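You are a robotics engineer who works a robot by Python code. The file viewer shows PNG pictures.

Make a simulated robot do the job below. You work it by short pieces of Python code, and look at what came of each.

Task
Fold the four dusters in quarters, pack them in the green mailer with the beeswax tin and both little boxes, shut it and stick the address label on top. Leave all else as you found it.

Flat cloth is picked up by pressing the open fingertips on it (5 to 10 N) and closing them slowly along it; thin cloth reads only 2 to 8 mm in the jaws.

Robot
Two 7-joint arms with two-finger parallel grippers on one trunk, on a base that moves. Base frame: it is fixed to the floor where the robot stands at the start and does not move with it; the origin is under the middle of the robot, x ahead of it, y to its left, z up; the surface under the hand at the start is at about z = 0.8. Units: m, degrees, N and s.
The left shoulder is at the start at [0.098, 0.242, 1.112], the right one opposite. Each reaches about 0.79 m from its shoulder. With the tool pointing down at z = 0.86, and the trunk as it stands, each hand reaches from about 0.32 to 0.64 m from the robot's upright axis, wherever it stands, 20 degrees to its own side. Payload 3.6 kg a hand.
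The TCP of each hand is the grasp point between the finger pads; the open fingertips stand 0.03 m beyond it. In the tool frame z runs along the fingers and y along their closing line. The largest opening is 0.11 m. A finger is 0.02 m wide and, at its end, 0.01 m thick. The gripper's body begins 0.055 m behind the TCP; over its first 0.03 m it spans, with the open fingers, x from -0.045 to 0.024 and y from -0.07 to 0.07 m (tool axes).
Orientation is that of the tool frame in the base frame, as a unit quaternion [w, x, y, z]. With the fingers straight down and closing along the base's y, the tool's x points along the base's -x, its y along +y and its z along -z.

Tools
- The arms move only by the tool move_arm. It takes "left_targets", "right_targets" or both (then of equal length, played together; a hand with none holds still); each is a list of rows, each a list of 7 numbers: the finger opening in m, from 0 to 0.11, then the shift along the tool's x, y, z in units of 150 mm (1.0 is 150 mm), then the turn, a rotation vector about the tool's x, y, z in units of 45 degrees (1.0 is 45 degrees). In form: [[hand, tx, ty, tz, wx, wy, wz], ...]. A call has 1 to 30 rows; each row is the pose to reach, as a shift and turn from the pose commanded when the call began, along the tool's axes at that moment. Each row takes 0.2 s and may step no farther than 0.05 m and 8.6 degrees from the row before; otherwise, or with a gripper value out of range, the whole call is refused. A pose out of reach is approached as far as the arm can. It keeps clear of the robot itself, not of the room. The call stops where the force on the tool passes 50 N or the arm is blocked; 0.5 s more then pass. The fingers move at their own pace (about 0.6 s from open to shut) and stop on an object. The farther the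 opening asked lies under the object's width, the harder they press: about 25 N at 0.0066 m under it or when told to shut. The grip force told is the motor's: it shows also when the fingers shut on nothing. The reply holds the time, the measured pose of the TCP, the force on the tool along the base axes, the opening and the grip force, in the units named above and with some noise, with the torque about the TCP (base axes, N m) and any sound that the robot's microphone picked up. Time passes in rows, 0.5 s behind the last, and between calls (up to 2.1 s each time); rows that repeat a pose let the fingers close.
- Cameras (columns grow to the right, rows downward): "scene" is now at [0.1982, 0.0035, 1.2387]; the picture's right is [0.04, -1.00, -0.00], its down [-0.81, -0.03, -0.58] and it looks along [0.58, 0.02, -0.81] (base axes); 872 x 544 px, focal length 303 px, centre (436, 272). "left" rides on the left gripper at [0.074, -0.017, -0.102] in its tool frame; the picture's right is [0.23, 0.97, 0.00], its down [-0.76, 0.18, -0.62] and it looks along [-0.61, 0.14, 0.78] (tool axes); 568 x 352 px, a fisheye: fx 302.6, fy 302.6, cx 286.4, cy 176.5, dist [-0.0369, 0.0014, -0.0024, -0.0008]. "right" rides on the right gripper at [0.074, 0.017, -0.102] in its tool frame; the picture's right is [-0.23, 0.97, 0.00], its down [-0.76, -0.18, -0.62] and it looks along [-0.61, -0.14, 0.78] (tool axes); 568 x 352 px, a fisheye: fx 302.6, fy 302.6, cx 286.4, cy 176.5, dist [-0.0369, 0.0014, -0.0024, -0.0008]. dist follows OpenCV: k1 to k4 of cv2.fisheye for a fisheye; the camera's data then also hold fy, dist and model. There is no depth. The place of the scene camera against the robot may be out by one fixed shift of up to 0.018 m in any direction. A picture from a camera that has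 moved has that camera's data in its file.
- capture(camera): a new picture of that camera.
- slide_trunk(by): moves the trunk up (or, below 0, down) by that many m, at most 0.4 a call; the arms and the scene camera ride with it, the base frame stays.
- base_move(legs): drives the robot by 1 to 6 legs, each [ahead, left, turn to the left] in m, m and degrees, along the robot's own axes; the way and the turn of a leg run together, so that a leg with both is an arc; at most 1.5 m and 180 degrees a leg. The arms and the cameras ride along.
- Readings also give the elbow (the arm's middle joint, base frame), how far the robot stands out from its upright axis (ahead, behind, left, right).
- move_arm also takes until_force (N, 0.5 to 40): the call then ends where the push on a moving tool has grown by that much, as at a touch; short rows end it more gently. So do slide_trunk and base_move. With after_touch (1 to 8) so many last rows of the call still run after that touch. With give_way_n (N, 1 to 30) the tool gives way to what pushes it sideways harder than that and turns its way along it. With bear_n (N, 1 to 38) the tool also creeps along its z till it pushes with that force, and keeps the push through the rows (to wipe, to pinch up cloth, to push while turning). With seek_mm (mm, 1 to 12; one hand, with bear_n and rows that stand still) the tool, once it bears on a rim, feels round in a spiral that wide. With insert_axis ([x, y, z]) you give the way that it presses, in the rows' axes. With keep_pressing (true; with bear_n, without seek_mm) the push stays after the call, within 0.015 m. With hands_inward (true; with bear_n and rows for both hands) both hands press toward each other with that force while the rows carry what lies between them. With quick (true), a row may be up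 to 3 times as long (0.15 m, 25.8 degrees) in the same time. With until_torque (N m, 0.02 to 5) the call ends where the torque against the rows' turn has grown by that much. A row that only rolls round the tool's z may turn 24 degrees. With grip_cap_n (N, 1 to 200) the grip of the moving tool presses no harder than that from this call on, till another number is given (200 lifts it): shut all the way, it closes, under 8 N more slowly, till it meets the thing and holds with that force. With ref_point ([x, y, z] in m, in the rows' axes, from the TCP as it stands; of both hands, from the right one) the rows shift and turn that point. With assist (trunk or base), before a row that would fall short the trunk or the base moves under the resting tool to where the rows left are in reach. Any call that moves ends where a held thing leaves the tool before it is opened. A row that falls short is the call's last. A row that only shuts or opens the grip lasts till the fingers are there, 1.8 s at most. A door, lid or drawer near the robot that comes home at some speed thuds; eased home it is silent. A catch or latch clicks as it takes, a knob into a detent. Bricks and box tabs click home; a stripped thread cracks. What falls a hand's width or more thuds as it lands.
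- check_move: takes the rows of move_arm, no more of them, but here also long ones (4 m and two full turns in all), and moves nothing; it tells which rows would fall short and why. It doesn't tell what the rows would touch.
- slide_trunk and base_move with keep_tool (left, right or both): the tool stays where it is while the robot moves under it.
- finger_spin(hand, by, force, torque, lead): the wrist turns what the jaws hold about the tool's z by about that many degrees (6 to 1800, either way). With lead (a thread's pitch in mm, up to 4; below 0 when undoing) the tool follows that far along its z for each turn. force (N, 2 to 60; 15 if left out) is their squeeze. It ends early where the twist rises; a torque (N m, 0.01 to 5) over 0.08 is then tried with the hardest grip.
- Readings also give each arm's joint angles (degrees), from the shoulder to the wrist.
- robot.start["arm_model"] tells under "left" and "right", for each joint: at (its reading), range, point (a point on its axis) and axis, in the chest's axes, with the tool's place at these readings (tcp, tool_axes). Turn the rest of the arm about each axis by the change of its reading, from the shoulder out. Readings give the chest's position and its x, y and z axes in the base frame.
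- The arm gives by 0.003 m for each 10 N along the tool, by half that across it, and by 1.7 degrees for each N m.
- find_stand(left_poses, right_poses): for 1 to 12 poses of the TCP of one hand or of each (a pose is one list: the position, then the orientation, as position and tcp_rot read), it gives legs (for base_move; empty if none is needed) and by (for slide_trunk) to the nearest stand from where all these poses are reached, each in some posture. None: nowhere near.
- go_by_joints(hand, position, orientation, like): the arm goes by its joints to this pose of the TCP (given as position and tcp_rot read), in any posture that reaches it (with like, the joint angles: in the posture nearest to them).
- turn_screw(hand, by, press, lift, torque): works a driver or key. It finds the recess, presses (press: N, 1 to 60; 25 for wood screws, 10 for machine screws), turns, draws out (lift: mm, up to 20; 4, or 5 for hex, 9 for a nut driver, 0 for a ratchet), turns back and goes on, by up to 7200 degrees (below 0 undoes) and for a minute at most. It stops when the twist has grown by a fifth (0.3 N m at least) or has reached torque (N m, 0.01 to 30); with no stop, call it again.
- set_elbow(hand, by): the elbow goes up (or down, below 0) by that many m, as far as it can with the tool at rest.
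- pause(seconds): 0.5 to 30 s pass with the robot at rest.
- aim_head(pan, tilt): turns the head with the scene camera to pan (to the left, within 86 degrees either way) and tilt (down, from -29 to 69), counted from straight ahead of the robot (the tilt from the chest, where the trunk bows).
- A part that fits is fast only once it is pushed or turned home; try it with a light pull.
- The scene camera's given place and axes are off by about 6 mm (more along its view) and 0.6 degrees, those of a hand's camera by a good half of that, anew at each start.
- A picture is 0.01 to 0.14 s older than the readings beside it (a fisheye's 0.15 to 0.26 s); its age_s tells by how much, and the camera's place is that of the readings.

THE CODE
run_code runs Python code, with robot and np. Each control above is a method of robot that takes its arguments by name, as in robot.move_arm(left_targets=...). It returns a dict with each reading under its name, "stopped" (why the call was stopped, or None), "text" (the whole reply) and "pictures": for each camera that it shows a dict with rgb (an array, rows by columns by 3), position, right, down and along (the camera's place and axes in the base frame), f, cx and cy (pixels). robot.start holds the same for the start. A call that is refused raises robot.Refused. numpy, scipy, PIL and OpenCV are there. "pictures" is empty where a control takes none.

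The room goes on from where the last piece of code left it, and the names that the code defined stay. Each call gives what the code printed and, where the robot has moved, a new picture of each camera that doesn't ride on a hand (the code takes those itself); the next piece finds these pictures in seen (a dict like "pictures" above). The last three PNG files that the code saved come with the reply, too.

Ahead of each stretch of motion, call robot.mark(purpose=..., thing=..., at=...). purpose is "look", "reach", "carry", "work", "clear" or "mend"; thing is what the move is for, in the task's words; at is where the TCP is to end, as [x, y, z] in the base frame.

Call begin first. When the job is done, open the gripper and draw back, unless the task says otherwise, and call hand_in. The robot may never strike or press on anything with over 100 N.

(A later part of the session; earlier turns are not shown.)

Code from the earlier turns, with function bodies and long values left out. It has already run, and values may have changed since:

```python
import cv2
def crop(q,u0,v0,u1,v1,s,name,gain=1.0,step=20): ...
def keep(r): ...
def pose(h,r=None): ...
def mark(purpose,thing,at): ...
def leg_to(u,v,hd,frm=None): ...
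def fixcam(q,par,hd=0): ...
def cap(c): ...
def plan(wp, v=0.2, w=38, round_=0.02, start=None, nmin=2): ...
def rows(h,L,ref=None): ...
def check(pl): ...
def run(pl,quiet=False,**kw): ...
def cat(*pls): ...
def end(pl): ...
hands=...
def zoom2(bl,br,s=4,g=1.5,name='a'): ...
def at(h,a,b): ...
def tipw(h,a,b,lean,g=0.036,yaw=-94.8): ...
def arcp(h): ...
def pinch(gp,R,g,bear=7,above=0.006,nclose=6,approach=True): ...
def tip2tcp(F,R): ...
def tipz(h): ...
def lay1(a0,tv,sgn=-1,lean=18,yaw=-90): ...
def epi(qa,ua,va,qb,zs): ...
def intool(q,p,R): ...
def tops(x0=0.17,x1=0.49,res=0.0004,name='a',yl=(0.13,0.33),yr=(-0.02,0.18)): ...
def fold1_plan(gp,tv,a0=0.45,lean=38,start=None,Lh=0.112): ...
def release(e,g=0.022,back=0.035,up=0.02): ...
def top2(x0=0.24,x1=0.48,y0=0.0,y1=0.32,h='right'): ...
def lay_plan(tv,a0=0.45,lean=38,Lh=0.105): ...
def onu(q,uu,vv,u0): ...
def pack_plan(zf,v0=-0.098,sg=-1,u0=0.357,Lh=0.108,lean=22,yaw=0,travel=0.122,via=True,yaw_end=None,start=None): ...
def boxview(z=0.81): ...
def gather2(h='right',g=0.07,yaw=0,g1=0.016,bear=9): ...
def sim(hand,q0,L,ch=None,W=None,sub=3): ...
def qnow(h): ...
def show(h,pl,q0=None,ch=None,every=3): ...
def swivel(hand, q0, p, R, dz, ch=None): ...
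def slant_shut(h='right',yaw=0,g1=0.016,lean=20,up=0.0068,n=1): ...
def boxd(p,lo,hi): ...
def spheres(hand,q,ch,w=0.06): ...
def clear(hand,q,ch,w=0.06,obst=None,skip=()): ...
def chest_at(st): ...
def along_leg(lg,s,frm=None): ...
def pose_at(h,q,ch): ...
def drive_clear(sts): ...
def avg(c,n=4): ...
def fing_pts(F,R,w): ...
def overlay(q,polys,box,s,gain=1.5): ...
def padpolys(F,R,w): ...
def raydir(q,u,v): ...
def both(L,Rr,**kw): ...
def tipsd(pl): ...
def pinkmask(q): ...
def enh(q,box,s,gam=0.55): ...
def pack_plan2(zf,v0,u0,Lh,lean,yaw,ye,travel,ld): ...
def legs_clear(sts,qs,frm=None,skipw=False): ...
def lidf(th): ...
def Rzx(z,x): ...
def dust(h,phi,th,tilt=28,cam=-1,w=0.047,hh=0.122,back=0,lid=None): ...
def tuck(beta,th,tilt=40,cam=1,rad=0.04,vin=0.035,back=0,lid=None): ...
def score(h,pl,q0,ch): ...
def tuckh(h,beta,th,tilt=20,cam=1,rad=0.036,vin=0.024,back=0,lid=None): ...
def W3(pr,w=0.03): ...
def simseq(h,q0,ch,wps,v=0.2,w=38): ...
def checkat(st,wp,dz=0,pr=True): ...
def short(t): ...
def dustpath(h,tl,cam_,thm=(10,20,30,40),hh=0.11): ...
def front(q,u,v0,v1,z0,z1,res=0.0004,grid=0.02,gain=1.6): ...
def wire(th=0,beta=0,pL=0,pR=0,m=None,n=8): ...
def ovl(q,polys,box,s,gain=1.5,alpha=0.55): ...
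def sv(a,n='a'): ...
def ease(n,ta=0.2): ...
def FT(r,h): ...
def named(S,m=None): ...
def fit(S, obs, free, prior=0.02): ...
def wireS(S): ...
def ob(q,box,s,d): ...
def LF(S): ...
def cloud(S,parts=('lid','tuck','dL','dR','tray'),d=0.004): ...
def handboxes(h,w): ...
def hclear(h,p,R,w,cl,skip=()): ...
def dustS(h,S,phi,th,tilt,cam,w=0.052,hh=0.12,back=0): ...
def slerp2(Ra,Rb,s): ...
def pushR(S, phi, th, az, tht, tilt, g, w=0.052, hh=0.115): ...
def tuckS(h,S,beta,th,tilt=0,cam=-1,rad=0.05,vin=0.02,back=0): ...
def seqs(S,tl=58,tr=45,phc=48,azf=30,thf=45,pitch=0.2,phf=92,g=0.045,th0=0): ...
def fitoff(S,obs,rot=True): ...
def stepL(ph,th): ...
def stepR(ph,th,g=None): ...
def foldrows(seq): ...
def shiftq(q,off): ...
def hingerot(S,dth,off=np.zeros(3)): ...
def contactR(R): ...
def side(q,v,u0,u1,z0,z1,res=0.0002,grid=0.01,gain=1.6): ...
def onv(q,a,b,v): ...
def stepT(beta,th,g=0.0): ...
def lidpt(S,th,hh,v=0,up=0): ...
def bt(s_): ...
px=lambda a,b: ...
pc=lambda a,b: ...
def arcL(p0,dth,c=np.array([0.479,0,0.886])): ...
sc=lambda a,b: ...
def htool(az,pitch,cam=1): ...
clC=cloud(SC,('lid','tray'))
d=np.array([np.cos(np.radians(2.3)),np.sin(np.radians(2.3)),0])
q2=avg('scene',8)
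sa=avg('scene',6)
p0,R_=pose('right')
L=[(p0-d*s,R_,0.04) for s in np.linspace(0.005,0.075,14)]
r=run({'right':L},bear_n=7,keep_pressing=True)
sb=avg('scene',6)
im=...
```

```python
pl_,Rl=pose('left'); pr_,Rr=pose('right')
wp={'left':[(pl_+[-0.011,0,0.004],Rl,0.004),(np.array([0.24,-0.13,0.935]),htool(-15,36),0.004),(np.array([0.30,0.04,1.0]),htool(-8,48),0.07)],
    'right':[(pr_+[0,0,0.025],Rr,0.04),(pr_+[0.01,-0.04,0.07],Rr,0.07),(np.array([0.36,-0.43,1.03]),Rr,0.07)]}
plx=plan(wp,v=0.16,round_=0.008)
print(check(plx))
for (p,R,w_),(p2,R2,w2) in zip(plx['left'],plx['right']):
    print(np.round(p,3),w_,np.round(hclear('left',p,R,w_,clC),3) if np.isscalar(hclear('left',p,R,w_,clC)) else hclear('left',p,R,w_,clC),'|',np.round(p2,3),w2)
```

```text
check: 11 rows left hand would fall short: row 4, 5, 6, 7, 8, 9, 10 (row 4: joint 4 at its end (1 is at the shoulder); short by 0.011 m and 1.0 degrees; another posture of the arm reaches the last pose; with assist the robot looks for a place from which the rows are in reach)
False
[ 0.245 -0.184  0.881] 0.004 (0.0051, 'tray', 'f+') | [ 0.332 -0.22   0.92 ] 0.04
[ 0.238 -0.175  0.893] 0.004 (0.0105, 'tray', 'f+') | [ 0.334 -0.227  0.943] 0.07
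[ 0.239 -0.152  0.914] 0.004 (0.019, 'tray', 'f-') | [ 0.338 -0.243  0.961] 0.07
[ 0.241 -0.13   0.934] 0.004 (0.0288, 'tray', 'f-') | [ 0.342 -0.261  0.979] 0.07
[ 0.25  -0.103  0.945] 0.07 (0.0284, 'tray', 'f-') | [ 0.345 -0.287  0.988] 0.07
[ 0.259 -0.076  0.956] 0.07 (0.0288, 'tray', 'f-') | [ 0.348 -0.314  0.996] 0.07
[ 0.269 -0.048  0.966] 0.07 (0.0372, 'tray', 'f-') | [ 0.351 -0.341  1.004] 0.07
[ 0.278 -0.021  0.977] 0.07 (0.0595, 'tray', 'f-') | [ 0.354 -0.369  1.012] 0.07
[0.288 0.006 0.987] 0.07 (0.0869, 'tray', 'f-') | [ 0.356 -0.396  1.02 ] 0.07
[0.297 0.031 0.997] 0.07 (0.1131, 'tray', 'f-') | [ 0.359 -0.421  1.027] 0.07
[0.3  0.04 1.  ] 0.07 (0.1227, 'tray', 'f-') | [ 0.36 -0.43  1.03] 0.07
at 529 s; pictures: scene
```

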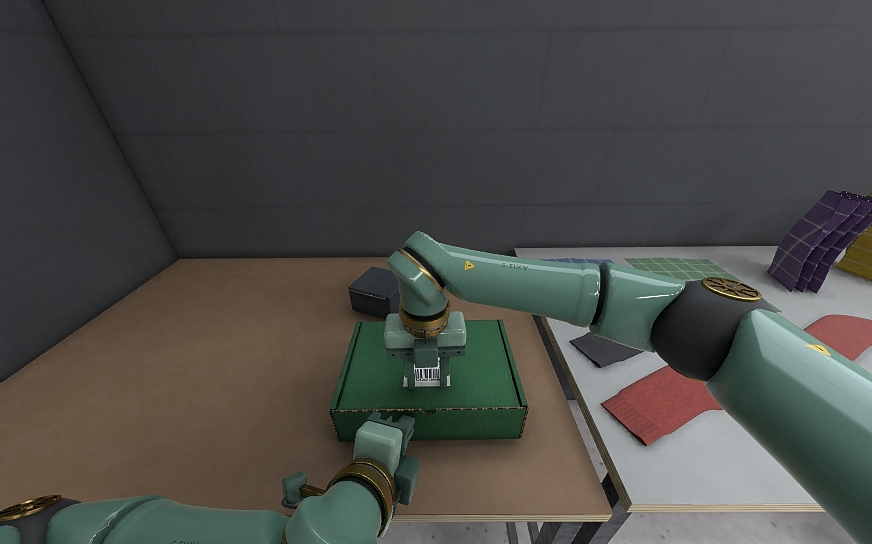

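```python
for mid,Rm,en,Re in [((0.25,-0.16,0.93),htool(-15,46),(0.36,0.03,0.99),htool(-8,75)),
                     ((0.255,-0.17,0.935),htool(-15,50),(0.38,0.02,0.99),htool(-8,75)),
                     ((0.255,-0.175,0.935),htool(-18,50),(0.40,0.02,1.0),htool(-15,70))]:
    wp={'left':[(pl_+[-0.010,0,0.004],htool(-15,32),0.004),(np.array(mid),Rm,0.004),(np.array(en),Re,0.07)],
        'right':[(pr_+[0,0,0.025],Rr,0.04),(pr_+[0.012,-0.06,0.07],Rr,0.07),(np.array([0.36,-0.43,1.03]),Rr,0.07)]}
    plx=plan(wp,v=0.16,round_=0.008)
    ok=check(plx)
    print(ok,[hclear('left',p,R,w_,clC)[0] for p,R,w_ in plx['left']])
    if ok: break
for (p,R,w_),(p2,R2,w2) in zip(plx['left'],plx['right']):
    print(np.round(p,3),w_,'|',np.round(p2,3),w2)
```

```text
check: 12 rows every row is in reach
True [0.0049, 0.0083, 0.0128, 0.0315, 0.0209, 0.0167, 0.02, 0.033, 0.0564, 0.0827, 0.1074, 0.1165]
[ 0.245 -0.184  0.881] 0.004 | [ 0.332 -0.22   0.92 ] 0.04
[ 0.241 -0.18   0.892] 0.004 | [ 0.335 -0.231  0.943] 0.07
[ 0.246 -0.17   0.911] 0.004 | [ 0.34  -0.255  0.962] 0.07
[ 0.251 -0.158  0.929] 0.07 | [ 0.344 -0.28   0.979] 0.07
[ 0.265 -0.133  0.938] 0.07 | [ 0.347 -0.301  0.987] 0.07
[ 0.281 -0.107  0.947] 0.07 | [ 0.349 -0.321  0.994] 0.07
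[ 0.296 -0.081  0.955] 0.07 | [ 0.351 -0.342  1.001] 0.07
[ 0.311 -0.055  0.963] 0.07 | [ 0.353 -0.363  1.008] 0.07
[ 0.326 -0.029  0.971] 0.07 | [ 0.355 -0.383  1.015] 0.07
[ 0.341 -0.003  0.98 ] 0.07 | [ 0.357 -0.404  1.021] 0.07
[0.355 0.021 0.987] 0.07 | [ 0.359 -0.423  1.028] 0.07
[0.36 0.03 0.99] 0.07 | [ 0.36 -0.43  1.03] 0.07
at 529 s; pictures: scene
```

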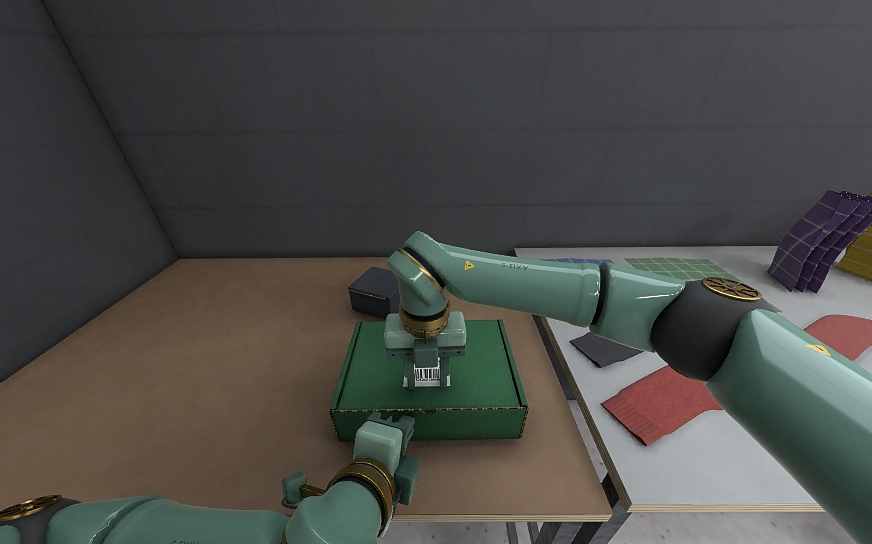

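```python
plx['left']=[(p+np.array([0,0,0.008*min(1,max(0,i-2)/2)]),R,0.004 if i<6 else 0.07) for i,(p,R,w_) in enumerate(plx['left'])]
if check(plx):
    mark('clear','green mailer',plx['right'][-1][0])
    r=run(plx)
    sc_=avg('scene',8)
    crop(sc_,310,295,550,460,6,'fin',1.25)
    hands()
```

```text
check: 12 rows every row is in reach
t 531.5 stopped None stand [-0.187 -0.228  0.4  ] chest z 1.1396 out [0.64, 0.31, 0.53, 0.48]
  L [0.3606 0.03   0.9987] z [ 0.25 -0.04 -0.97] x [ 0.14  0.99 -0.  ] w 0.0702 g 0.0 F [0.6 0.7 0.2] el [0.12 0.22 1.06] q [  78   45  -50  104  117 -132   -3]
  R [ 0.3591 -0.4309  1.0269] z [-0.01  0.   -1.  ] x [ 1.    0.05 -0.01] w 0.0699 g 0.0 F [ 0.1  0.4 -0.6] el [ 0.16 -0.64  1.18] q [ 112   39  -90   91 -122  118   10]
  >> left joints allow a turn about the tool's z of: [180.0, -180.0]
  >> right joints allow a turn about the tool's z of: [180.0, -180.0]
  >> stops so far: 1, the hardest at 60 N
at 532 s; pictures: scene, fin.png, hands.png
```

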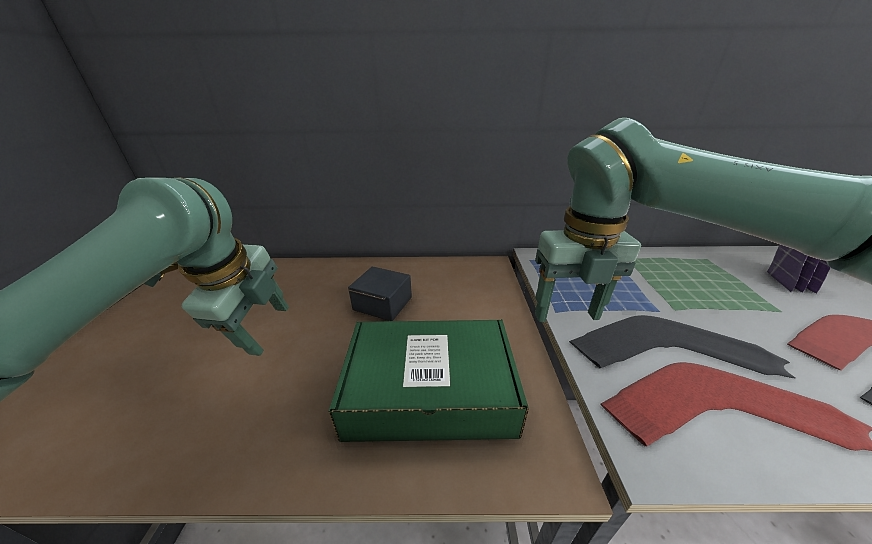

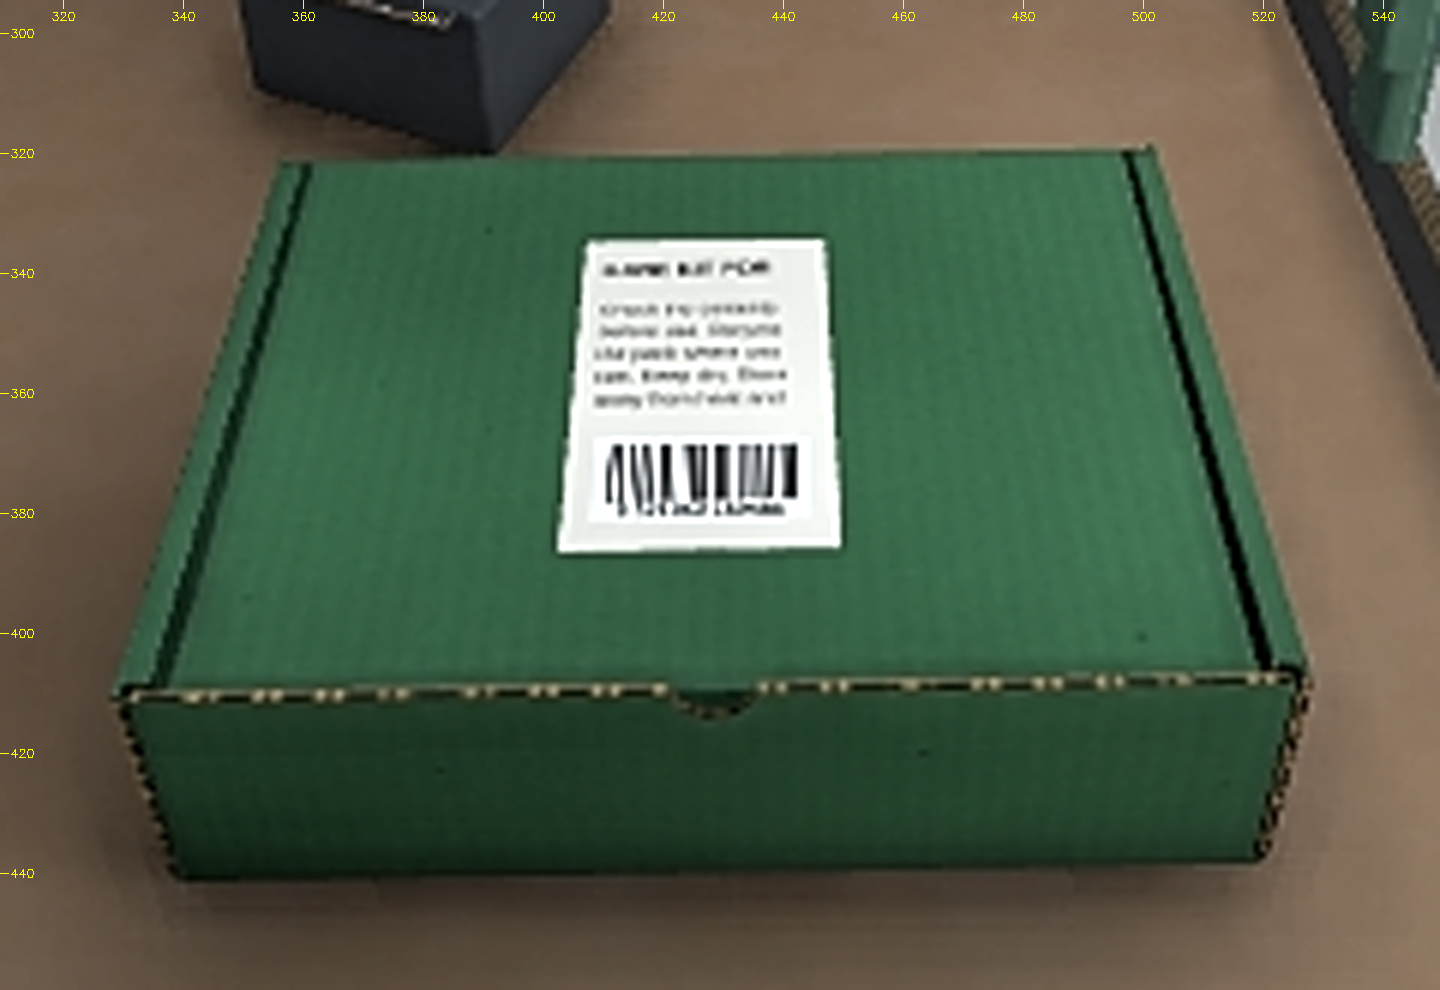

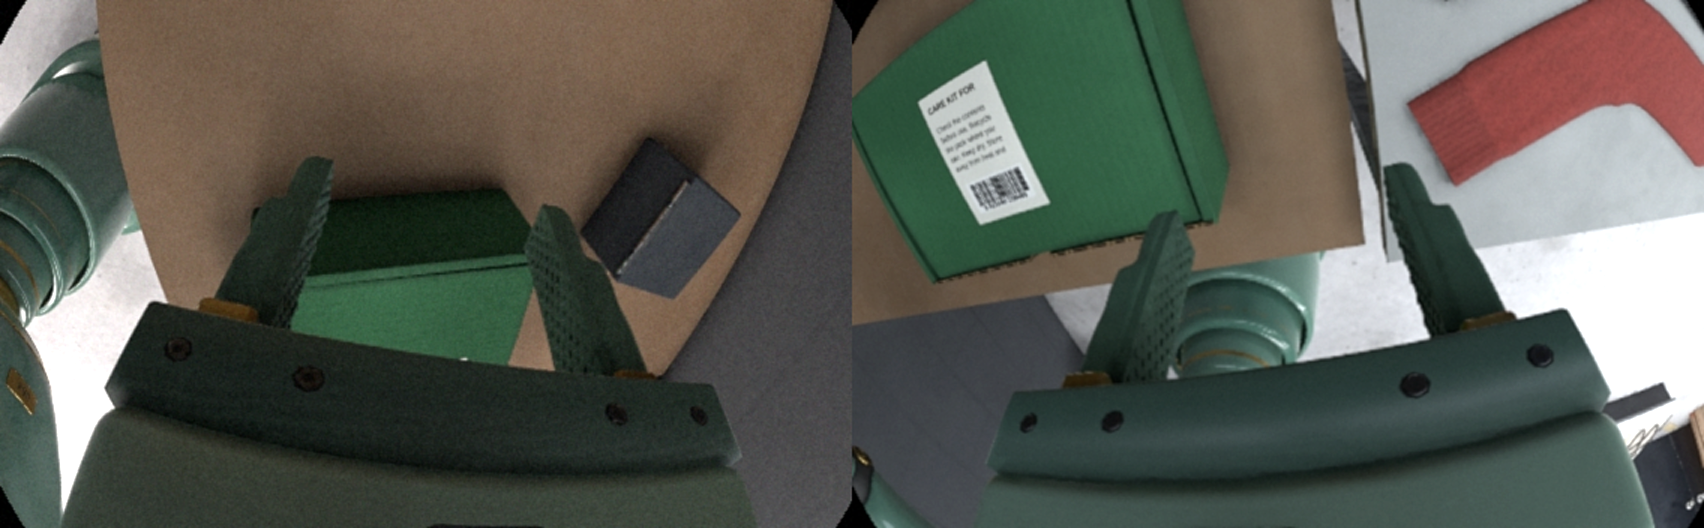

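```python
r=robot.pause(seconds=4); keep(r)
s2=avg('scene',8)
a=sc_['rgb'][305:450,320:535].astype(float); b=s2['rgb'][305:450,320:535].astype(float)
print('mean/max diff',np.abs(a-b).mean(),np.abs(a-b).max())
im=np.concatenate([cv2.resize(x,None,fx=4,fy=4,interpolation=cv2.INTER_CUBIC) for x in (a,b)],1)
sv(np.clip(im*1.2,0,255).astype(np.uint8),'cmp')
sv(np.concatenate([robot.start['pictures']['scene']['rgb'],s2['rgb'].astype(np.uint8)],1),'startend')
print(r['text'][-400:])
```

```text
mean/max diff 0.5557123763699545 59.0
.0, -90.5, 90.6, -121.7, 118.4, 9.9]
right_elbow: [0.3331, -0.5711, 1.183]
trunk travel left (down, up): [-0.253, 0.51]
robot x, y, heading: [-0.1168, -0.2702, 16.4]
stands out: [0.64, 0.31, 0.53, 0.48]
chest position: [-0.0498, -0.2508, 1.1397]
chest axes: [[0.9406, 0.2789, -0.1935], [-0.2843, 0.9587, 0.0], [0.1855, 0.055, 0.9811]]
head pan, tilt: [-0.1, 32.1]
stops so far: 1, the hardest at 60 N
at 536 s; pictures: scene, cmp.png, startend.png
```

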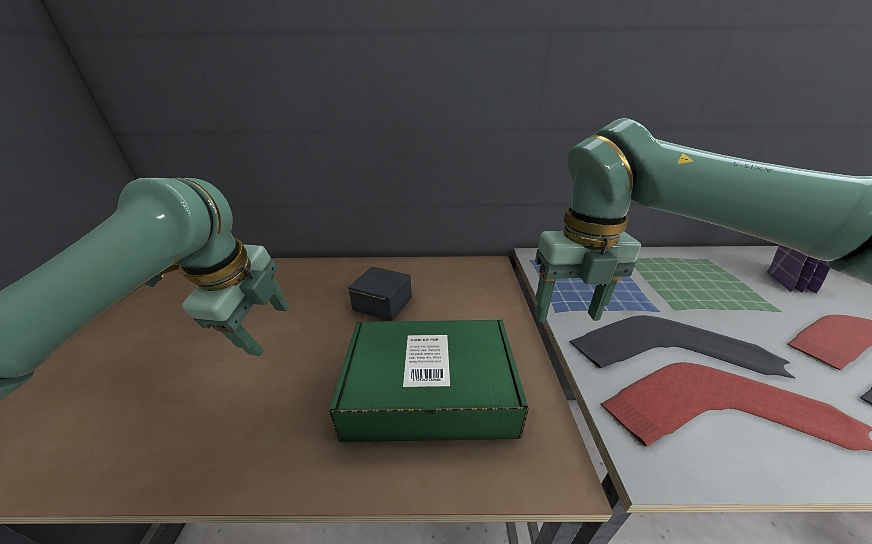

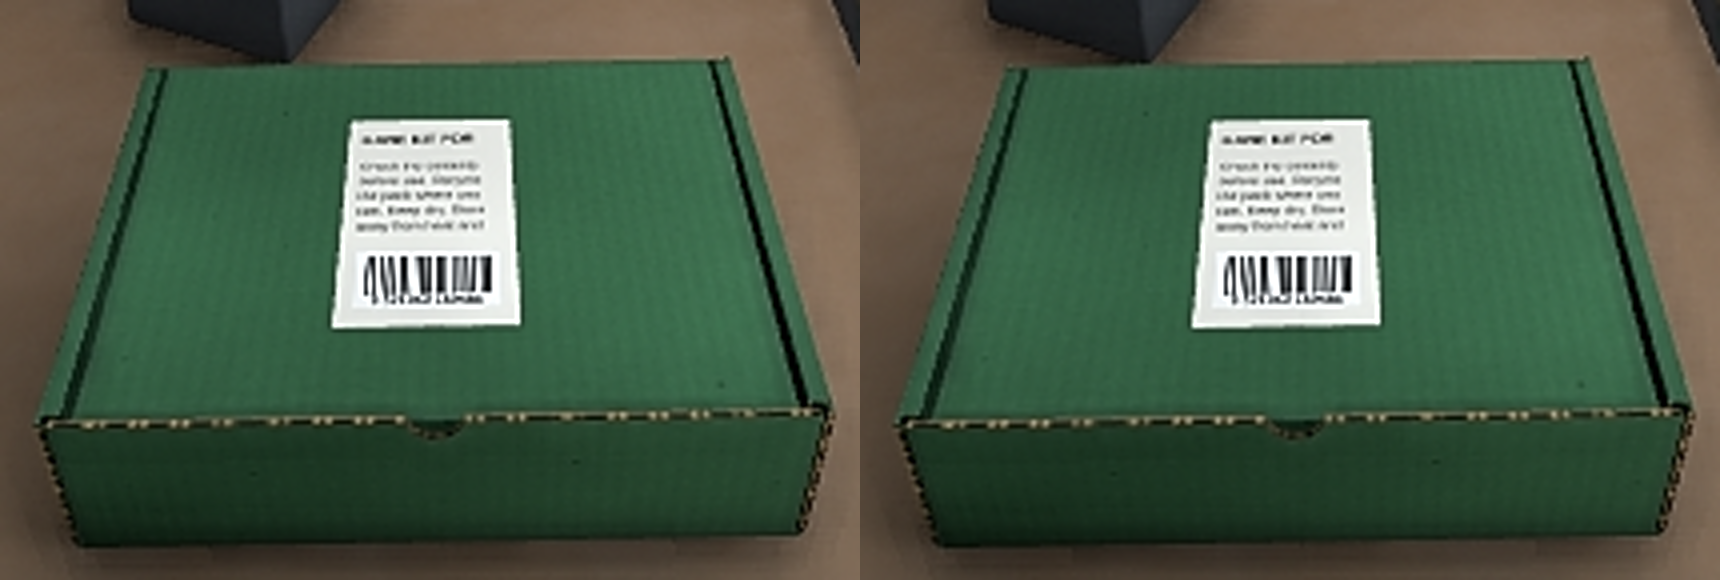

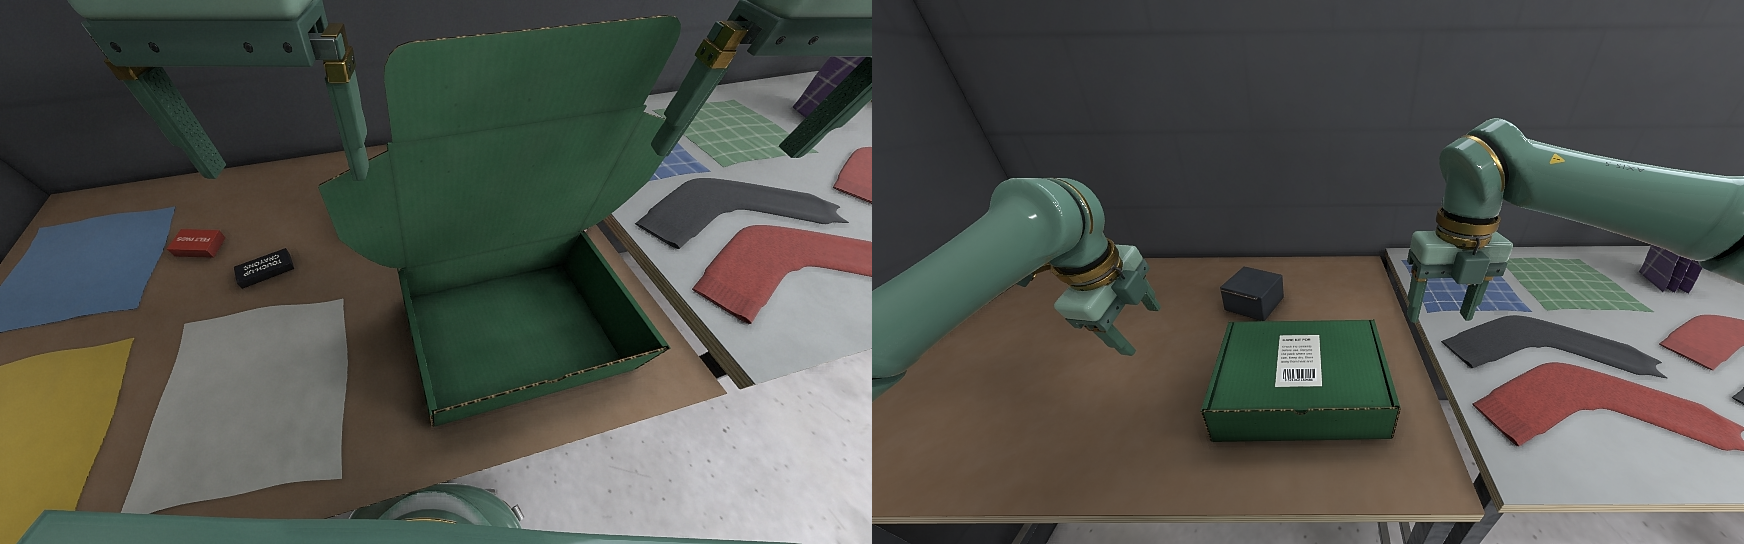

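Request:
hand_in()

```text
Handed in.
```

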